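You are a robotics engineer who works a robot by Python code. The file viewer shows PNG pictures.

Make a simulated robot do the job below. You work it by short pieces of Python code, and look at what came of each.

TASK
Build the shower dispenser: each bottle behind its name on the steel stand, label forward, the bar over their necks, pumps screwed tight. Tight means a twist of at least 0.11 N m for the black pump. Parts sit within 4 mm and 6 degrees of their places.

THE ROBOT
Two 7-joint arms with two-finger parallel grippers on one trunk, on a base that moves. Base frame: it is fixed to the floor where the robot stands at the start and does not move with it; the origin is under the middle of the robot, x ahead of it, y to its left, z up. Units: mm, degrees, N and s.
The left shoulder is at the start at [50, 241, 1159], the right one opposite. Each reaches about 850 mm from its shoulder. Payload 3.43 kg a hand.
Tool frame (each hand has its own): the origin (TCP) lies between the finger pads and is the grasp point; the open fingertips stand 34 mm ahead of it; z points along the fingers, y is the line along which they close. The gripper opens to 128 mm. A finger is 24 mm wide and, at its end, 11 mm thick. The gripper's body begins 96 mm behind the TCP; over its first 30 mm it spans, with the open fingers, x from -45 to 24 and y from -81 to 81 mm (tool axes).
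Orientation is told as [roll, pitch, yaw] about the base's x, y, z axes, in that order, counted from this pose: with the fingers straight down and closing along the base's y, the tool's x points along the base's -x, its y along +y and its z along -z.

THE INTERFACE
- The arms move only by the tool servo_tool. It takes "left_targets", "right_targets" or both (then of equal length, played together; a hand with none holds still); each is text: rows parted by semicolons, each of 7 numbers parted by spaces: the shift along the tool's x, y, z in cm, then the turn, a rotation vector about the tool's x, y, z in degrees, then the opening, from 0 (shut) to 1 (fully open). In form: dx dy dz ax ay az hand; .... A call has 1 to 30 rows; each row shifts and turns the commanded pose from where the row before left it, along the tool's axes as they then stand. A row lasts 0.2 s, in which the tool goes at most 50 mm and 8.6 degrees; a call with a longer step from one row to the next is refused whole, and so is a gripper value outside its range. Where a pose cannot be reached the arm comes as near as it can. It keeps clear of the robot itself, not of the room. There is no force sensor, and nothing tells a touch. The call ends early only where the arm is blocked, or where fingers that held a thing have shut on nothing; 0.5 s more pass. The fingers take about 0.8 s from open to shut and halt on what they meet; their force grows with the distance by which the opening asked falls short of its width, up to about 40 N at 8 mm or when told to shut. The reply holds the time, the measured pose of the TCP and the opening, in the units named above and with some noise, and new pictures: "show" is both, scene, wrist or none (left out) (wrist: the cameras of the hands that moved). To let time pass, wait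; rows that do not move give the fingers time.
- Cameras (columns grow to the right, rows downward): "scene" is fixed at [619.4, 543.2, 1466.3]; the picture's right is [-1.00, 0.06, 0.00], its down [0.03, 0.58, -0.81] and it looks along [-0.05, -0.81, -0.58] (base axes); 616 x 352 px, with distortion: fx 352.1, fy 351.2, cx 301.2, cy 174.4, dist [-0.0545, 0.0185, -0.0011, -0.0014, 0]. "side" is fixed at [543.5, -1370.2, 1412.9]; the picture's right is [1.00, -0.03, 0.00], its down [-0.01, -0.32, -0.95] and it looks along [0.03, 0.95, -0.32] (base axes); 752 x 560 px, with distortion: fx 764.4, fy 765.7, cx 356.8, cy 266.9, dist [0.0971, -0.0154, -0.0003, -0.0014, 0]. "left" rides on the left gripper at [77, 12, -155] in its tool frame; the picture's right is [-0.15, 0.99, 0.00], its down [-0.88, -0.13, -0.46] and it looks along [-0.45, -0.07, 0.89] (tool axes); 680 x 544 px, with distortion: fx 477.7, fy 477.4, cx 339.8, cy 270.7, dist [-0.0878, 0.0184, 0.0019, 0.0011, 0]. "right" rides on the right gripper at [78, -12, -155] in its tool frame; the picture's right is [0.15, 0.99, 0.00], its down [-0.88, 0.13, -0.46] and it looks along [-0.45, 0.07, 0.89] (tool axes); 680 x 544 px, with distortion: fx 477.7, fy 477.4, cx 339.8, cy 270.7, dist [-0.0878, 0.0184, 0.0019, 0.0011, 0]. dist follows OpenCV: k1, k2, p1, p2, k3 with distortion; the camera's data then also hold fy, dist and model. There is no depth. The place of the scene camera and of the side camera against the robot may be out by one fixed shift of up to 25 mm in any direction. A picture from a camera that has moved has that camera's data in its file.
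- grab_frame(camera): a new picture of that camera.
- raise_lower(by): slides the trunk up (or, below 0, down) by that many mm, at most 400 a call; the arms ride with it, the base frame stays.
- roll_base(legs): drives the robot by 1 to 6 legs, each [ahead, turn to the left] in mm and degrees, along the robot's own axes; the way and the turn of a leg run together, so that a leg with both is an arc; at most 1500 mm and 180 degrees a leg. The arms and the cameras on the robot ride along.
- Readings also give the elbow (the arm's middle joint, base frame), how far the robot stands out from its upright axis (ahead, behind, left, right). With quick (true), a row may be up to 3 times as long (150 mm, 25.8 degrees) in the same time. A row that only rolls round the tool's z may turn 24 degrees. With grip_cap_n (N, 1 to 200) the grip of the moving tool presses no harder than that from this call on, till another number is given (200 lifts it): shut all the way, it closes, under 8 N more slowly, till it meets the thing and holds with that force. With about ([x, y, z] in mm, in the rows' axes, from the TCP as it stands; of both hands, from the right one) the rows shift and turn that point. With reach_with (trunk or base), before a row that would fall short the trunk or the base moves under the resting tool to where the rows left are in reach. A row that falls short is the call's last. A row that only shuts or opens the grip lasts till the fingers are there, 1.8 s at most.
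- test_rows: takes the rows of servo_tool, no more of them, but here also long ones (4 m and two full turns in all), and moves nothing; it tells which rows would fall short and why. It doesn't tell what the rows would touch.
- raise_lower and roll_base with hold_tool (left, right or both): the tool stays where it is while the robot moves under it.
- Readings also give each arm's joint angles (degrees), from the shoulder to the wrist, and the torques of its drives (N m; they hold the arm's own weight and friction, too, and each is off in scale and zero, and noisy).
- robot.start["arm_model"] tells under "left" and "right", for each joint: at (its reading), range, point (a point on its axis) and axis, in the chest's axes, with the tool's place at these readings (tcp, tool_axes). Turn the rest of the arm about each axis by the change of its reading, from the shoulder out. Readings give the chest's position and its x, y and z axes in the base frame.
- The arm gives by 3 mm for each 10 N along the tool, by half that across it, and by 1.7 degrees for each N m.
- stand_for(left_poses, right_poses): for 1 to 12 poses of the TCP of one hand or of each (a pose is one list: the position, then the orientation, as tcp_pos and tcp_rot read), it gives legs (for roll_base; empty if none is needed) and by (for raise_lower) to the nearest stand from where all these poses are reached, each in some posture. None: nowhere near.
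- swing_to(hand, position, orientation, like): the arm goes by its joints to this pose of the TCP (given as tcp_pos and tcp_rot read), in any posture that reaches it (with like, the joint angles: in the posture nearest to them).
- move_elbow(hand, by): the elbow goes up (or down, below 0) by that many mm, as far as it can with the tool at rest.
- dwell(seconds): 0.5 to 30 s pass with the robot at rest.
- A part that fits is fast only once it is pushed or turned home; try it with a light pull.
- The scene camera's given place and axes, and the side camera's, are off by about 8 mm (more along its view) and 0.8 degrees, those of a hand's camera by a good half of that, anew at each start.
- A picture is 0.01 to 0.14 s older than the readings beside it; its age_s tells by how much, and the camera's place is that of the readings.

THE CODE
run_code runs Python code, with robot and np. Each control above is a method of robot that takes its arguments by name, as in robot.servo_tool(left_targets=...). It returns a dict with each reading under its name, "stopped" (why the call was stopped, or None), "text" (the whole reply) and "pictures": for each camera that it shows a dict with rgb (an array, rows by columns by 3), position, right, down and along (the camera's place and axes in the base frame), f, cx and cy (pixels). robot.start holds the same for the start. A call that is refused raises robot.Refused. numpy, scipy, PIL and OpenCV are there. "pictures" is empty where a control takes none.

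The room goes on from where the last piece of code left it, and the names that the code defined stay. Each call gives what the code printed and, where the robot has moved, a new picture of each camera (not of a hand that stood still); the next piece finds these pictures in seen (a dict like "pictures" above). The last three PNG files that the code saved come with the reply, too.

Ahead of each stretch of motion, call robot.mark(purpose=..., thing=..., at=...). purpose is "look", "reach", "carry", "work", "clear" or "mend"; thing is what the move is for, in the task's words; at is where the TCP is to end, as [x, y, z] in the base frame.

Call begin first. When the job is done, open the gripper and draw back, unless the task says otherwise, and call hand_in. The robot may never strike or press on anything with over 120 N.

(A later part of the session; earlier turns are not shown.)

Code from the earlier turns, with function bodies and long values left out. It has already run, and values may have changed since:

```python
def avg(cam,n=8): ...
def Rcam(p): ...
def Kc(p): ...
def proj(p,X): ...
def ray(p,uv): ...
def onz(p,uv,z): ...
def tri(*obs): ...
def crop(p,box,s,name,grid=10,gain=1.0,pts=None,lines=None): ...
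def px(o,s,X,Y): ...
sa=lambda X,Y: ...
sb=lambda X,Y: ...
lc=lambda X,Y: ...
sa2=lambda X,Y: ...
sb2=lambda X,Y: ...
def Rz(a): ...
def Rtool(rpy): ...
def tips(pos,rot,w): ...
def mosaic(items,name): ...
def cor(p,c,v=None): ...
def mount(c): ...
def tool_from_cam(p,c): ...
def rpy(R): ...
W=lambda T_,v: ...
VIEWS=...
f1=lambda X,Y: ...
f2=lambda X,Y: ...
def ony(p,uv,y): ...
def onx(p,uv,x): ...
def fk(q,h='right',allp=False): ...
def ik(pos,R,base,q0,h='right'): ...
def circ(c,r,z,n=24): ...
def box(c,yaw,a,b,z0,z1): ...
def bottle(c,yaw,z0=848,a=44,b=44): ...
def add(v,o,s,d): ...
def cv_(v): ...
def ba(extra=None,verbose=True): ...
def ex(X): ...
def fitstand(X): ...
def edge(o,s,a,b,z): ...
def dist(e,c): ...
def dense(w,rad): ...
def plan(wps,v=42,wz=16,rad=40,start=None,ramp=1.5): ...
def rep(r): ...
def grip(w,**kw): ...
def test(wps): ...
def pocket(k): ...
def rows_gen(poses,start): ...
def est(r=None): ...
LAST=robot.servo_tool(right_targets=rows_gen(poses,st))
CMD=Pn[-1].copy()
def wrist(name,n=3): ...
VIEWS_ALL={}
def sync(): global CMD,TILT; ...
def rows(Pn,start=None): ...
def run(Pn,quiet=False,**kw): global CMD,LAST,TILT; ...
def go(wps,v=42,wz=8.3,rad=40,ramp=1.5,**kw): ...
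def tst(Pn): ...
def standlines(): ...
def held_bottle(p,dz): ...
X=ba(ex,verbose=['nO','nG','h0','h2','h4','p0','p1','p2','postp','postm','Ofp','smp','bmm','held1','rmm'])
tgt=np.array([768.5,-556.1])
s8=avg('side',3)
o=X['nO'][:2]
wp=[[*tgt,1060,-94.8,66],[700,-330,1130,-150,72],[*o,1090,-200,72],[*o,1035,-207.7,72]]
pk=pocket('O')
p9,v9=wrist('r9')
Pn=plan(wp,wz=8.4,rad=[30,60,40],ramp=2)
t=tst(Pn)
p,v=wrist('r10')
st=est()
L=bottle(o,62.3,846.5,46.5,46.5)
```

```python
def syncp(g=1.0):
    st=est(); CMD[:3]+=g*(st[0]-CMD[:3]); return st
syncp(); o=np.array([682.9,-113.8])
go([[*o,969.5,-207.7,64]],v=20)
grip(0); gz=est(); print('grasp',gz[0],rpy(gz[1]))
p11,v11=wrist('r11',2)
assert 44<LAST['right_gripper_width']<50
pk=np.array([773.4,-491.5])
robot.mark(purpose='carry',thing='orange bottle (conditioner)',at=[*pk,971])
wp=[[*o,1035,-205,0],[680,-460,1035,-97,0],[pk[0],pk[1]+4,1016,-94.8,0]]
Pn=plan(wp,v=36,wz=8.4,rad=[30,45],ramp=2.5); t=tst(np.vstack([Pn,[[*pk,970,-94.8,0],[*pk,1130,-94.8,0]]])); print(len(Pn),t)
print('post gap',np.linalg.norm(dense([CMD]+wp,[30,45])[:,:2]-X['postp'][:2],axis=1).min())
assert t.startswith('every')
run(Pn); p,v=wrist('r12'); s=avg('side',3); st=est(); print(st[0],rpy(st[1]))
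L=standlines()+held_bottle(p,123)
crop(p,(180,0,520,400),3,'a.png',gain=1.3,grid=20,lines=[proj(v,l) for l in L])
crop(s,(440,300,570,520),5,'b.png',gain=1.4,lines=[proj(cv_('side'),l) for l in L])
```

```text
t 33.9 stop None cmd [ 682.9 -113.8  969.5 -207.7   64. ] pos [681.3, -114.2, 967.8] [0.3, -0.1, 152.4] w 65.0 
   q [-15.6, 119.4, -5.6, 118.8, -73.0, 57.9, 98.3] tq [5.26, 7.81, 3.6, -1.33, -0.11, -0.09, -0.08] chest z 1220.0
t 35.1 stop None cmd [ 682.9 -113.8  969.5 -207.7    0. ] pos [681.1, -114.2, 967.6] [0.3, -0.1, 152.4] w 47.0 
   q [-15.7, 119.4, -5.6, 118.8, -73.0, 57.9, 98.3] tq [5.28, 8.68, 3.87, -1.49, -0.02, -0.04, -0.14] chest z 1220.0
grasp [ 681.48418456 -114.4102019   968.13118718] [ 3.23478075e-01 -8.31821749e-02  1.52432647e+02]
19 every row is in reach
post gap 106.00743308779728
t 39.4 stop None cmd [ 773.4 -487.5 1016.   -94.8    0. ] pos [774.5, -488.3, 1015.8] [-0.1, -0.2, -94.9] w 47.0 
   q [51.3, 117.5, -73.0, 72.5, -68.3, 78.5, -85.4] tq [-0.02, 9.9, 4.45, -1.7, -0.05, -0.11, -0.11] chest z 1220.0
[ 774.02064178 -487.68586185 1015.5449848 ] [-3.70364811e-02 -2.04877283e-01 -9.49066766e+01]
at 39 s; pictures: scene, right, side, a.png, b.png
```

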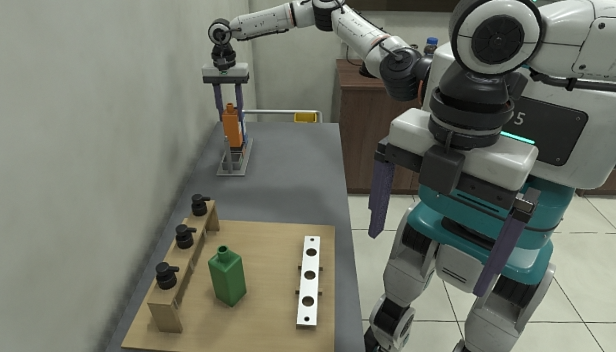

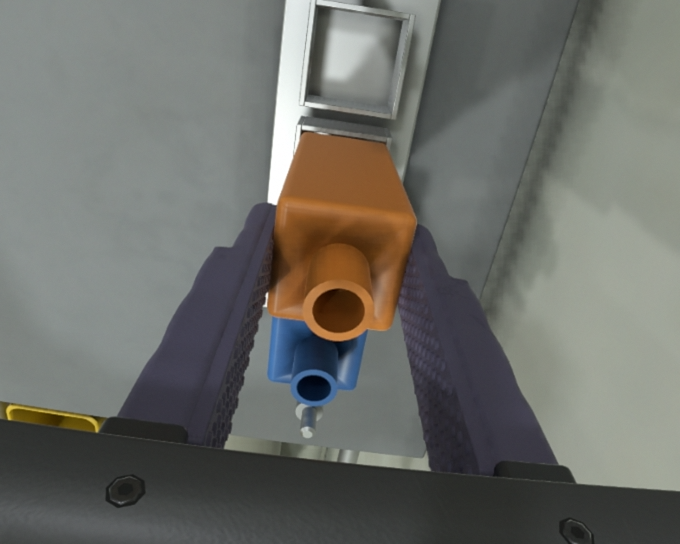

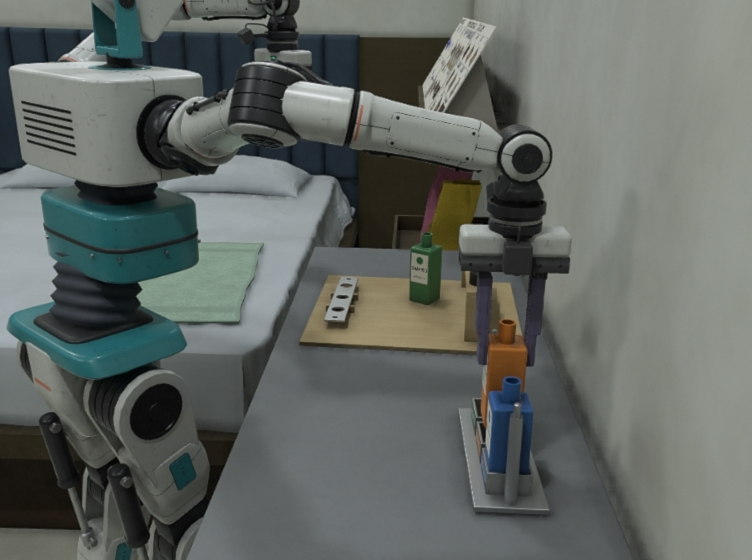

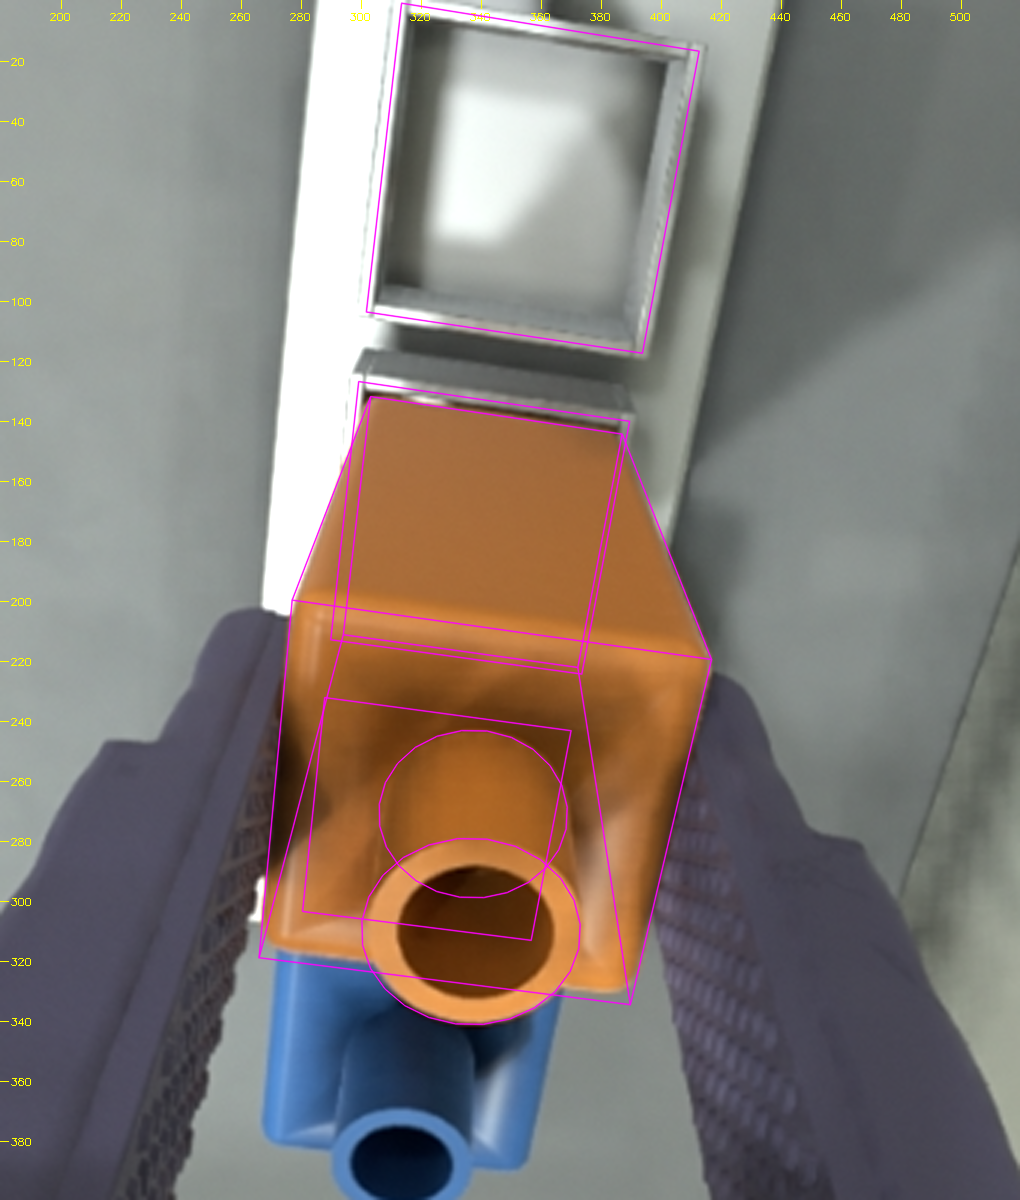

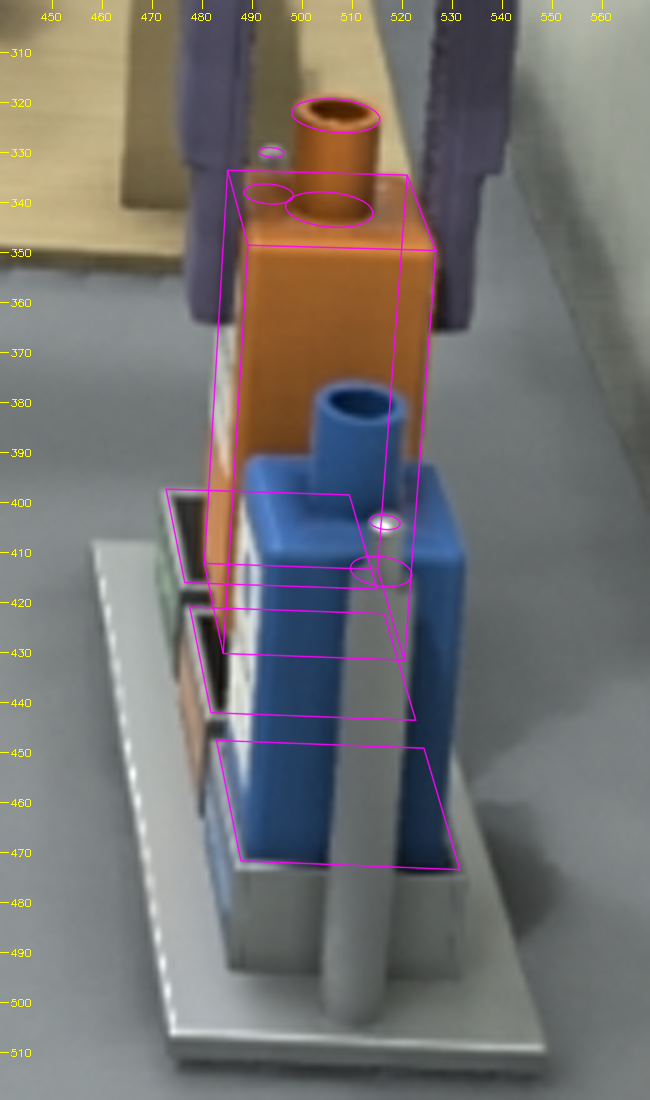

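```python
tgt=CMD[:2]+[-0.4,-3.3]
go([[*tgt,1006,-94.8,0],[*tgt,990,-94.8,0]],v=10,rad=3,ramp=1)
st=est(); print(st[0],rpy(st[1]))
assert st[0][2]<994
go([[*tgt,966.5,-94.8,0]],v=10,ramp=1)
st=est(); print(st[0],rpy(st[1]))
p,v=wrist('r13')
crop(p,(180,0,520,460),2.5,'a.png',gain=1.3,grid=20,lines=[proj(v,l) for l in standlines()])
g=X['nG'][:2]
wp=[[*tgt,1060,-94.8,66],[730,-300,1120,-75,72],[*g,1090,-40,72],[*g,1035,-37.7,72]]
Pn=plan(wp,wz=8.4,rad=[30,60,40],ramp=2); print(len(Pn)); 
pk=pocket('G')
print(tst(np.vstack([Pn,[[*g,968,-37.7,72],[*g,1030,-37.7,72],[690,-50,1030,-50,72],[680,-415,1030,-94.8,72],[*pk,1015,-94.8,72],[*pk,965,-94.8,72],[*pk,1130,-94.8,72]]])))
```

```text
t 40.7 stop None cmd [ 773.  -490.8  990.   -94.8    0. ] pos [771.7, -491.4, 990.2] [0.2, -0.1, -94.9] w 47.0 
   q [52.3, 116.8, -77.7, 72.7, -67.5, 74.2, -86.2] tq [-0.17, 9.47, 3.69, -1.58, 0.02, 0.42, -0.07] chest z 1220.0
[ 772.15478311 -491.68358706  990.686956  ] [  0.29491305  -0.12081102 -94.88091797]
t 41.8 stop None cmd [ 773.  -490.8  966.5  -94.8    0. ] pos [771.9, -491.7, 970.3] [0.5, -0.1, -95.0] w 47.0 
   q [54.3, 115.5, -81.6, 72.4, -67.8, 71.7, -86.2] tq [-1.21, 6.65, 2.51, -1.22, 0.0, 0.6, -0.06] chest z 1219.5
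[ 771.86017734 -492.12488567  970.30678184] [ 4.51651520e-01 -6.06495504e-02 -9.49504015e+01]
19
every row is in reach
at 42 s; pictures: scene, right, side, a.png
```

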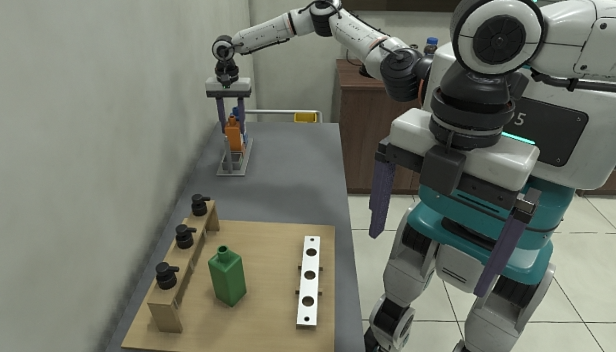

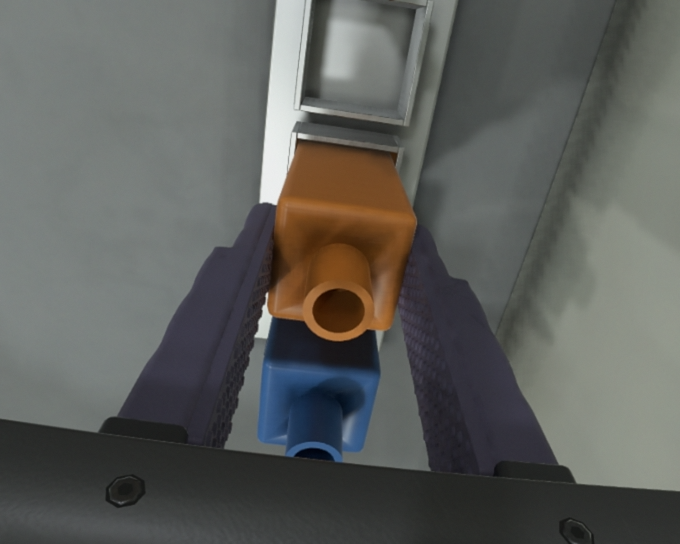

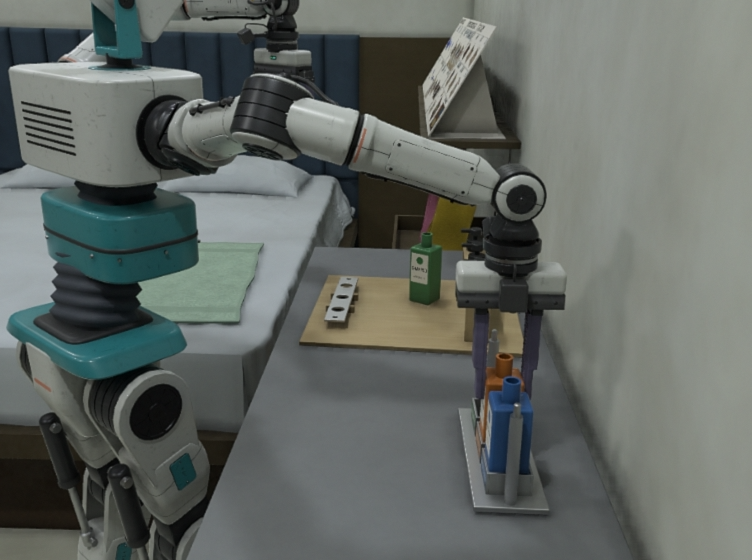

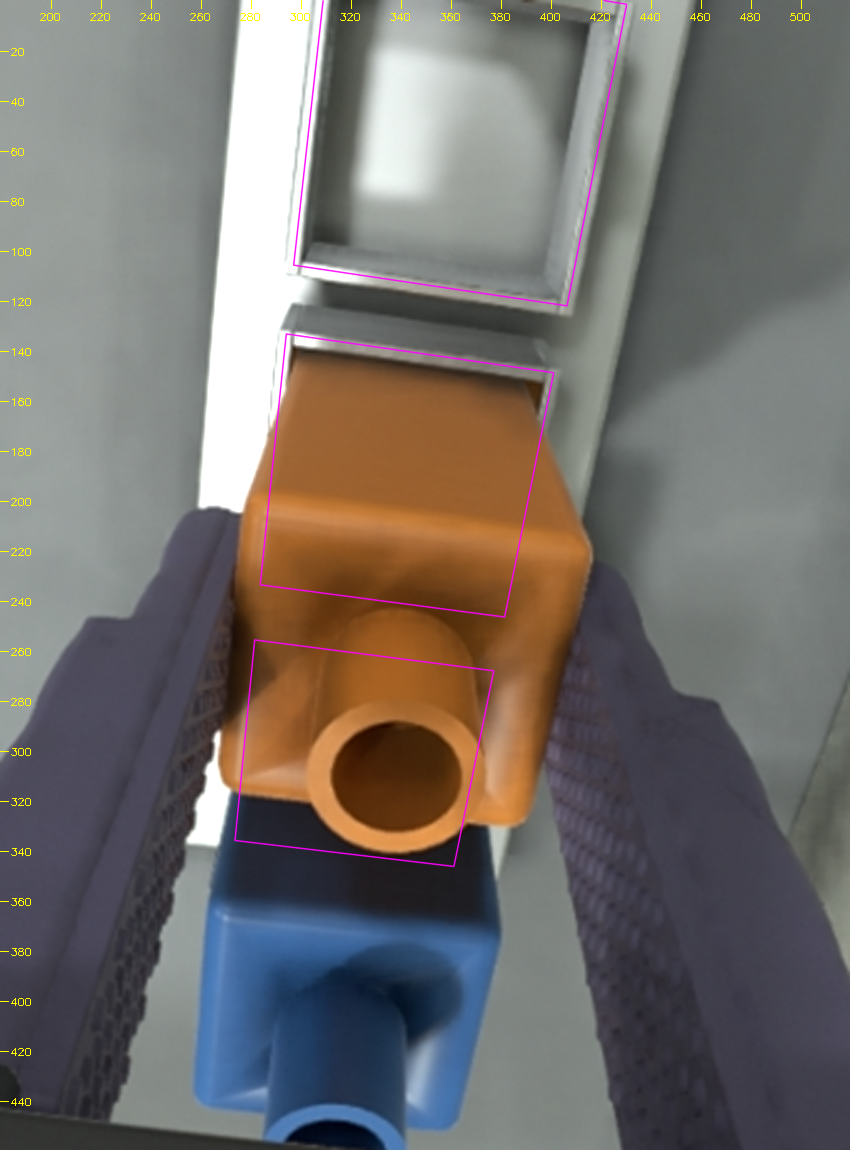

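```python
robot.mark(purpose='clear',thing='orange bottle (conditioner)',at=[*tgt,1060])
grip(66)
robot.mark(purpose='reach',thing='green bottle (shampoo)',at=[*g,969])
Pn=plan(wp,wz=8.4,rad=[30,60,40],ramp=2); t=tst(Pn); print(t)
assert t.startswith('every')
run(Pn)
p,v=wrist('r14'); st=est(); print(st[0],rpy(st[1]))
L=bottle(g,52.3,846.5,46.5,46.5)+[circ(X[k],12,X[k][2]) for k in('p0','p1','p2')]
crop(p,(100,40,680,470),2.5,'a.png',gain=1.3,grid=50,lines=[proj(v,l) for l in L])
```

```text
t 42.7 stop None cmd [ 773.  -490.8  966.5  -94.8   66. ] pos [770.9, -491.4, 965.3] [-0.1, -0.2, -95.1] w 66.1 
   q [54.2, 115.1, -82.0, 72.3, -67.7, 71.7, -86.2] tq [-0.37, 8.21, 4.22, -1.92, -0.03, 0.04, -0.13] chest z 1219.6
every row is in reach
t 47.8 stop None cmd [ 740.6   71.  1035.   -37.7   72. ] pos [743.0, 71.7, 1031.9] [0.0, -0.3, -38.0] w 71.9 
   q [87.0, 50.6, -76.9, 84.6, -93.2, 100.8, -64.4] tq [10.64, 0.77, 5.03, 0.09, -0.05, -0.1, -0.11] chest z 1219.5
[ 742.18990271   71.92892779 1031.88533347] [ -0.04004292  -0.32878044 -37.92681176]
at 48 s; pictures: scene, right, side, a.png
```

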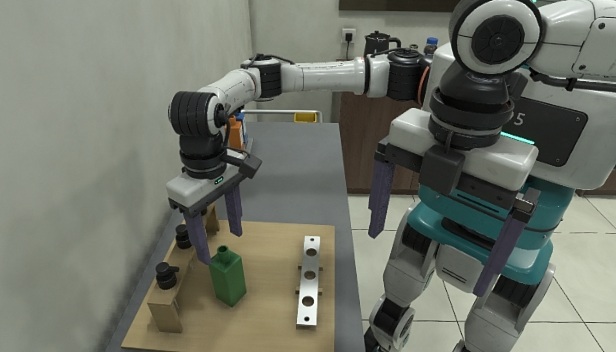

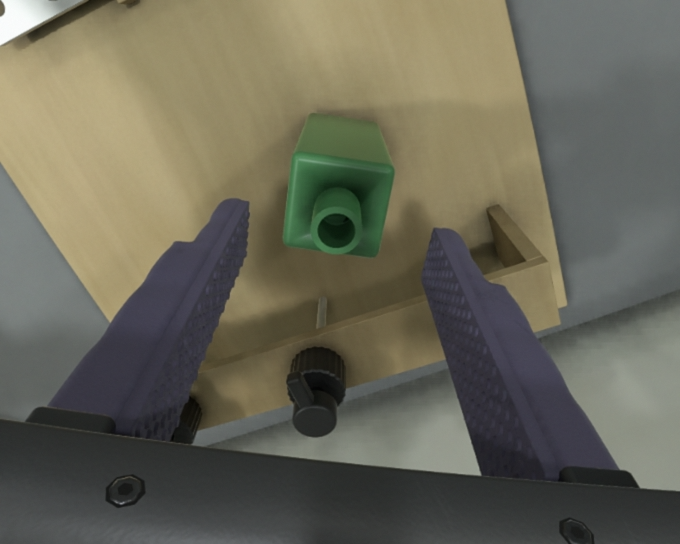

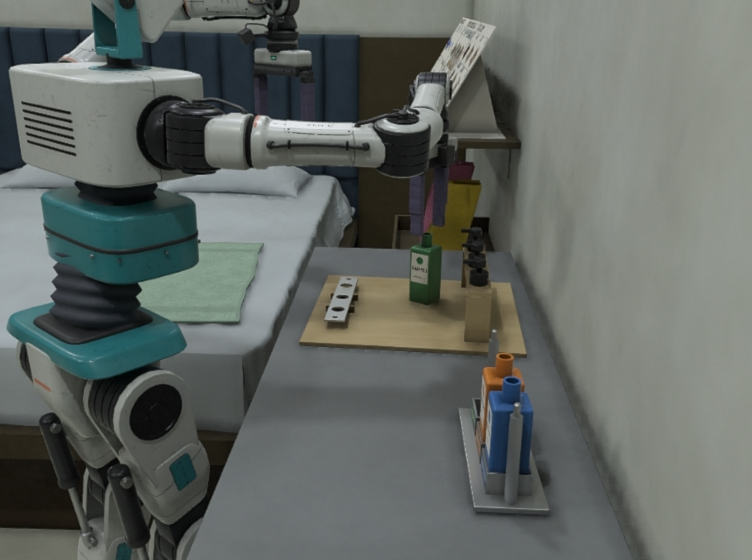

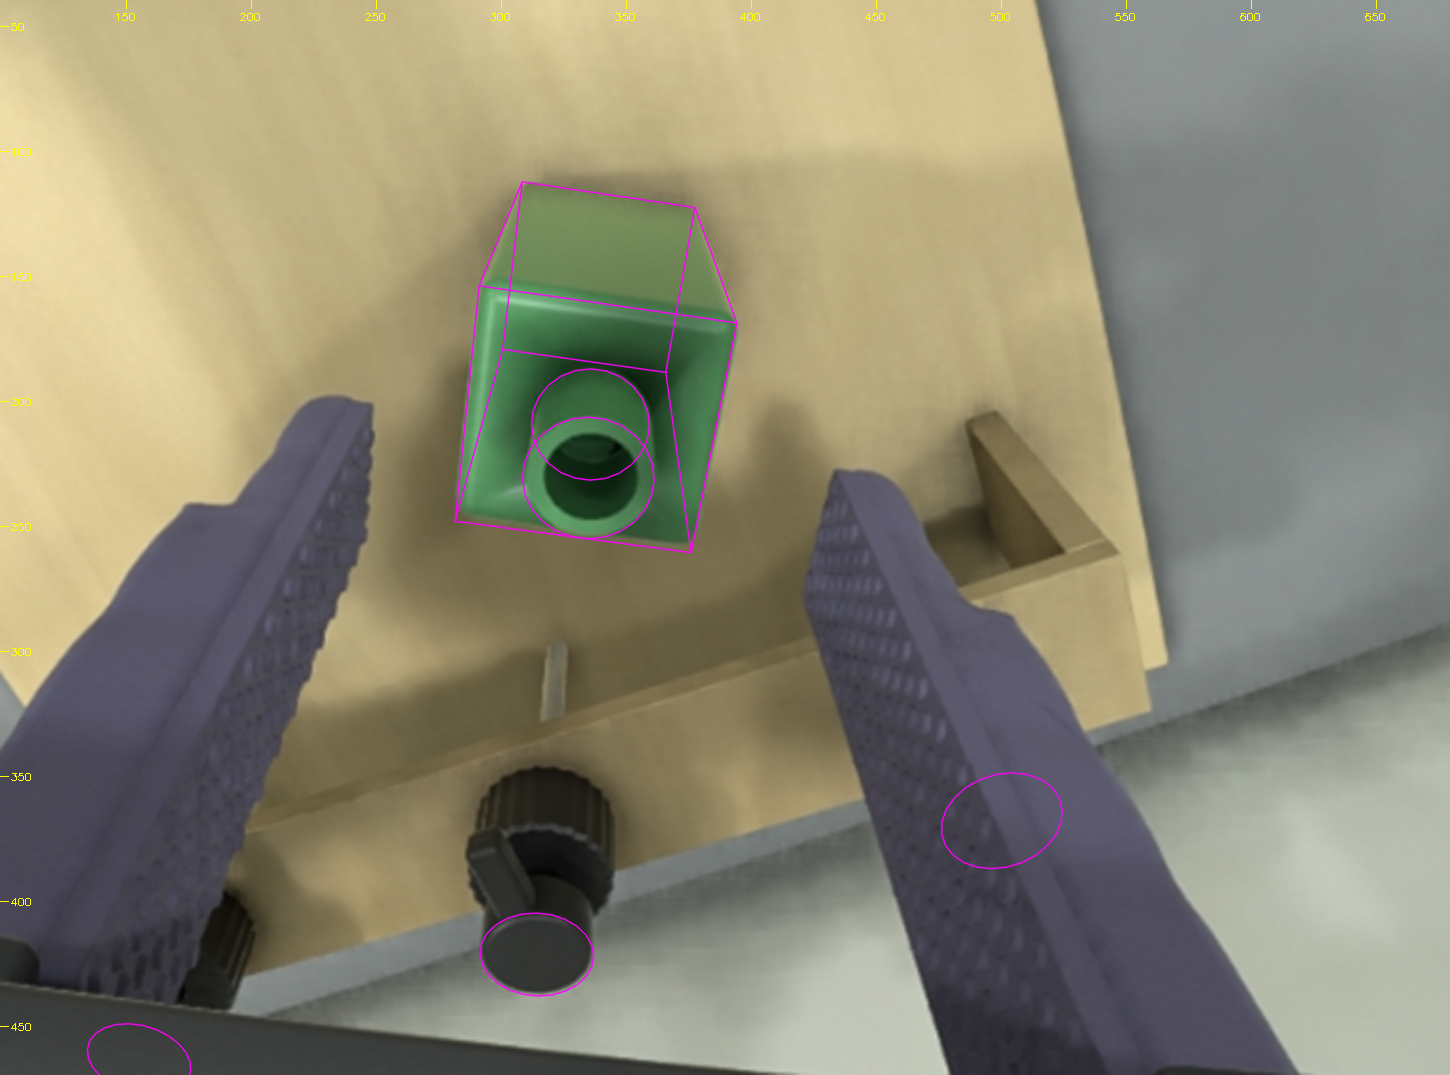

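```python
syncp(); g=np.array([740.3,70.8])
go([[*g,968.5,-37.5,64]],v=20)
grip(0); gz=est(); print('grasp',gz[0],rpy(gz[1]))
assert 44<LAST['right_gripper_width']<50
pk=pocket('G')
robot.mark(purpose='carry',thing='green bottle (shampoo)',at=[*pk,971])
wp=[[*g,1025,-38,0],[695,-60,1028,-55,0],[680,pk[1]+8.5,1028,-94.8,0],[pk[0],pk[1]+0.5,1017,-94.8,0]]
Pn=plan(wp,v=36,wz=8.4,rad=[25,50,40],ramp=3); t=tst(np.vstack([Pn,[[*pk,970,-94.8,0],[*pk,1130,-94.8,0]]])); print(len(Pn),t)
print(Pn[-7:].round())
assert t.startswith('every')
run(Pn); p,v=wrist('r15'); s=avg('side',3); st=est(); print(st[0],rpy(st[1]))
L=standlines()+held_bottle(p,123)
crop(p,(180,0,520,470),2.5,'a.png',gain=1.3,grid=20,lines=[proj(v,l) for l in L])
crop(s,(440,290,570,520),5,'b.png',gain=1.4,lines=[proj(cv_('side'),l) for l in L])
```

```text
t 49.1 stop None cmd [740.3  70.8 968.5 -37.5  64. ] pos [738.8, 68.6, 968.2] [-0.3, -0.1, -37.9] w 65.0 
   q [80.5, 51.8, -78.6, 86.3, -96.0, 93.7, -64.2] tq [10.67, 1.47, 5.01, 0.37, -0.04, -0.06, -0.08] chest z 1219.5
t 50.3 stop None cmd [740.3  70.8 968.5 -37.5   0. ] pos [737.6, 69.4, 969.4] [-0.2, -0.1, -37.9] w 46.8 
   q [80.4, 51.7, -78.6, 86.3, -96.1, 93.6, -64.2] tq [10.58, 0.61, 4.96, -0.01, -0.01, 0.03, -0.13] chest z 1219.5
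grasp [738.00375155  69.75786011 969.86952435] [ -0.19143088  -0.07767687 -37.84473063]
21 every row is in reach
[[ 683. -345. 1028.  -87.    0.]
 [ 682. -380. 1028.  -91.    0.]
 [ 694. -411. 1026.  -94.    0.]
 [ 727. -420. 1023.  -95.    0.]
 [ 755. -423. 1020.  -95.    0.]
 [ 773. -424. 1018.  -95.    0.]
 [ 778. -425. 1017.  -95.    0.]]
t 55.0 stop None cmd [ 778.5 -424.6 1017.   -94.8    0. ] pos [777.0, -427.8, 1020.1] [0.0, -0.2, -95.0] w 46.8 
   q [82.2, 113.0, -80.0, 82.0, -87.5, 93.2, -71.4] tq [0.41, 2.35, 4.74, -0.39, -0.06, -0.13, -0.09] chest z 1220.8
[ 776.57909871 -427.1201757  1020.26033184] [ 2.58491922e-02 -1.77503822e-01 -9.50169042e+01]
at 55 s; pictures: scene, right, side, a.png, b.png
```

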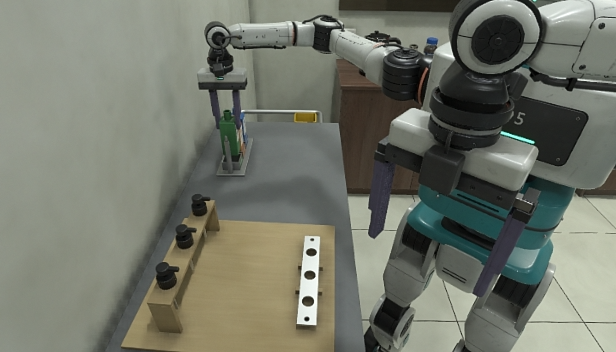

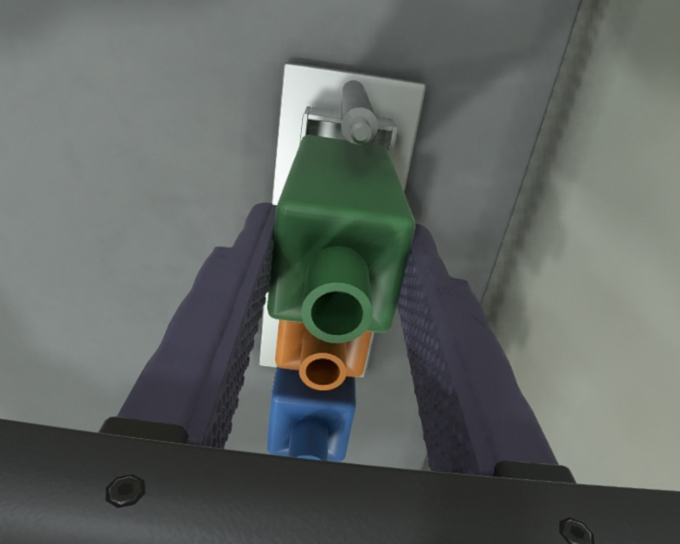

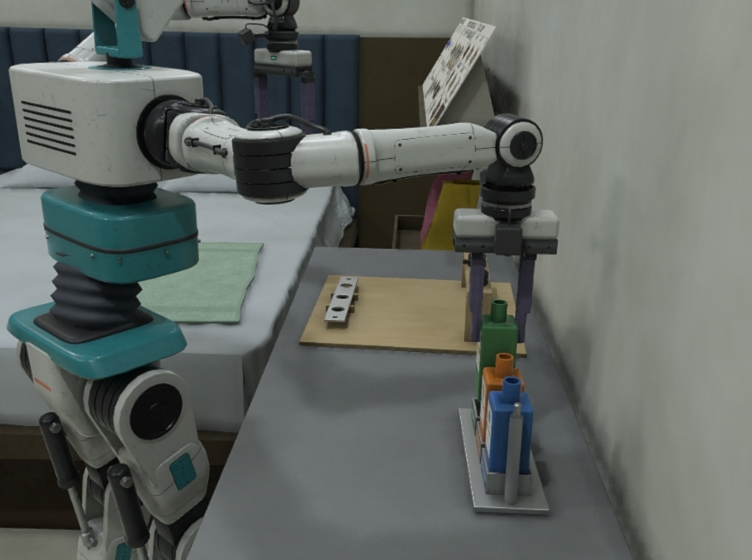

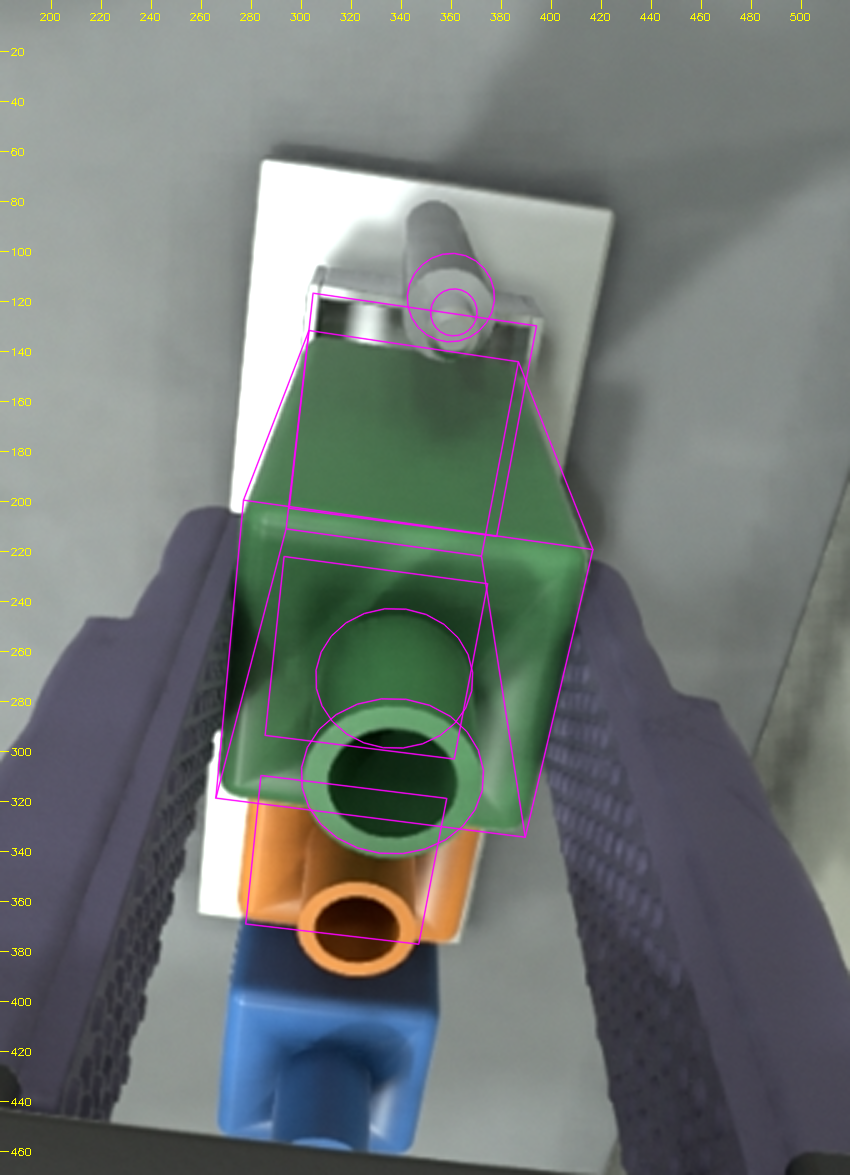

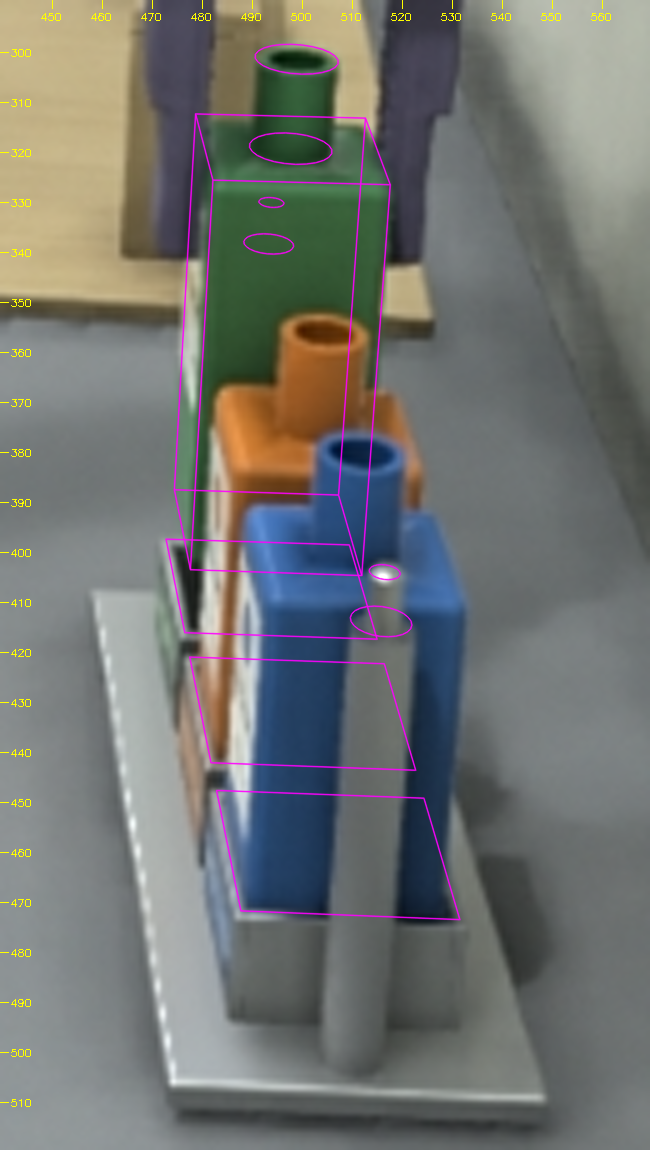

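```python
VIEWS['r15']=('right',p); add('r15',(180,0),2.5,dict(postp=(452,329),smp=(262,160),spp=(613,211)))
VIEWS['r9']=('right',p9); add('r9',(180,0),3,dict(postm=(433,1166),Bfp=(349,403),Bbp=(666,450),Ofm=(356,320),Obm=(680,369)))
VIEWS['r14']=('right',VIEWS_ALL['r14']); add('r14',(100,40),2.5,dict(nG=(591,477),p1=(538,955),rmm=(1119,551),bpm=(1168,664)))
VIEWS['r10']=('right',VIEWS_ALL['r10']); add('r10',(100,40),2.5,dict(nO=(590,463),h0=(563,724),h1=(440,743),bmm=(805,787)))
tgt=CMD[:2]+[2.9,2.7]
go([[*tgt,1005,-94.6,0],[*tgt,988,-94.6,0]],v=10,rad=3,ramp=1)
st=est(); print(st[0],rpy(st[1]))
assert st[0][2]<995
go([[*tgt,965.5,-94.6,0]],v=10,ramp=1)
st=est(); print(st[0],rpy(st[1]))
p,v=wrist('r16')
X=ba(ex,verbose=['h0','h1','h2','h3','h4','p0','p1','p2','postp','postm','Ofp','smp','bmm','rmm','nG']); ST=fitstand(X)
crop(p,(180,0,520,470),2.5,'a.png',gain=1.3,grid=20,lines=[proj(cor(p,'right'),l) for l in standlines()])
mosaic([(VIEWS_ALL['r5'],(100,50,260,260),5,dict(gain=1.1)),(VIEWS_ALL['r10'],(210,280,360,380),6,dict(gain=1.1))],'b.png')
```

```text
t 56.0 stop None cmd [ 781.4 -421.9  988.   -94.6    0. ] pos [779.8, -424.5, 991.5] [0.0, -0.1, -94.6] w 46.8 
   q [81.5, 112.4, -84.9, 82.0, -86.5, 87.7, -71.5] tq [0.5, 2.76, 4.98, -0.45, 0.02, -0.06, -0.1] chest z 1220.8
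[ 779.36614215 -424.33491353  991.22309193] [-2.55198302e-02 -1.07688714e-01 -9.45826187e+01]
t 57.1 stop None cmd [ 781.4 -421.9  965.5  -94.6    0. ] pos [779.7, -424.4, 969.9] [0.0, -0.1, -94.6] w 46.8 
   q [80.8, 112.2, -88.4, 81.8, -85.7, 83.7, -71.6] tq [-0.04, 1.88, 4.21, -0.45, 0.01, -0.05, -0.09] chest z 1220.9
[ 779.72969634 -424.5604604   970.26521484] [ 3.16808678e-02 -1.30219586e-01 -9.46088850e+01]
scene [ -5.96 -19.1   -2.62   0.13   0.57   0.3 ] [2.08 1.92 1.66 0.13 0.14 0.13]
side [ 8.05  1.5  -8.37 -0.32  0.06 -0.4 ] [1.9  2.35 1.97 0.1  0.08 0.1 ]
left [-0.44  2.41 -3.42  0.41  0.19 -0.28] [0.61 0.59 0.54 0.15 0.14 0.09]
right [ 1.73 -4.98 12.95 -0.11 -0.22 -0.29] [0.43 0.4  0.44 0.1  0.1  0.09]
left [ 0.08  0.3  -0.18 -0.03 -0.01 -0.02]
right [ 0.48 -0.19 -0.37  0.    0.07 -0.02]
r1 [ 0.14  0.24 -0.15 -0.06  0.04  0.01]
l1 [ 0.17 -0.49 -1.51  0.08  0.01 -0.06]
r2 [-0.06 -0.73 -0.33  0.02  0.11 -0.03]
l2 [ 0.4   0.19 -0.13 -0.01  0.05  0.01]
r6 [ 0.1  -1.02 -0.62  0.1  -0.   -0.  ]
r5 [-0.05  0.69 -0.64  0.02 -0.02  0.07]
r4 [-0.38  0.39  1.56  0.05 -0.05 -0.09]
r15 [ 0.09 -0.58 -0.21  0.05  0.02  0.01]
r9 [ 0.09 -0.27  0.24  0.03  0.01  0.04]
r14 [ 0.13 -0.24 -1.54 -0.23 -0.45 -0.03]
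r10 [-0.2   0.18  0.27  0.05  0.03 -0.05]
nG [739.5  71.8 989.8] [0.5 0.6 0.7]
h0 [557.3 -59.5 867.2] [0.5 0.5 0.7]
h1 [562.8 -20.  867.2] [0.5 0.5 0.7]
h2 [572.2  44.9 867.3] [0.6 0.6 0.7]
h3 [581.6 110.  867.3] [0.5 0.5 0.7]
h4 [587.2 149.2 867.3] [0.6 0.6 0.7]
bmm [ 493.1 -124.9  845.9] [0.5 0.5 0.8]
p0 [814.  -89.4 989.8] [0.9 1.7 0.9]
p1 [828.6   7.2 989.9] [0.8 0.8 0.8]
p2 [842.7 107.  989.8] [0.9 0.9 0.9]
rmm [766.9  14.2 946.8] [ 7.1 55.5  1.8]
postp [ 782.2 -383.   979.7] [0.6 0.7 0.9]
postm [ 764.7 -595.8  979.7] [0.6 1.1 0.9]
smp [ 739.1 -369.6  848.2] [0.6 0.6 1.1]
Ofp [ 749.2 -461.6  878.6] [0.6 0.6 1. ]
cost 3577.177061532598 [('scene', 'bpm', array([-2.7, 12.6])), ('scene', 'rmm', array([ 0.6, 43.1])), ('side', 'bpm', array([ -7.6, -10.6])), ('side', 'bpp', array([0.1, 1.4])), ('side', 'rmm', array([-22.9, -28.8])), ('l1', 'bpm', array([ 35. , -18.1])), ('r2', 'bpm', array([33.8, 29.8])), ('r4', 'nG', array([1. , 1.3])), ('r4', 'rmm', array([ -33.9, -176.5])), ('r14', 'nG', array([ 2.5, -2. ])), ('r14', 'bpm', array([-340.8,   92. ])), ('r14', 'rmm', array([-273.8,   25.7])), ('side', 'known', array([-0.1, -1.4]))]
stand [ 773.17 -489.98   -4.66   52.23   52.92   65.93] 0.43
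at 57 s; pictures: scene, right, side, a.png, b.png
```

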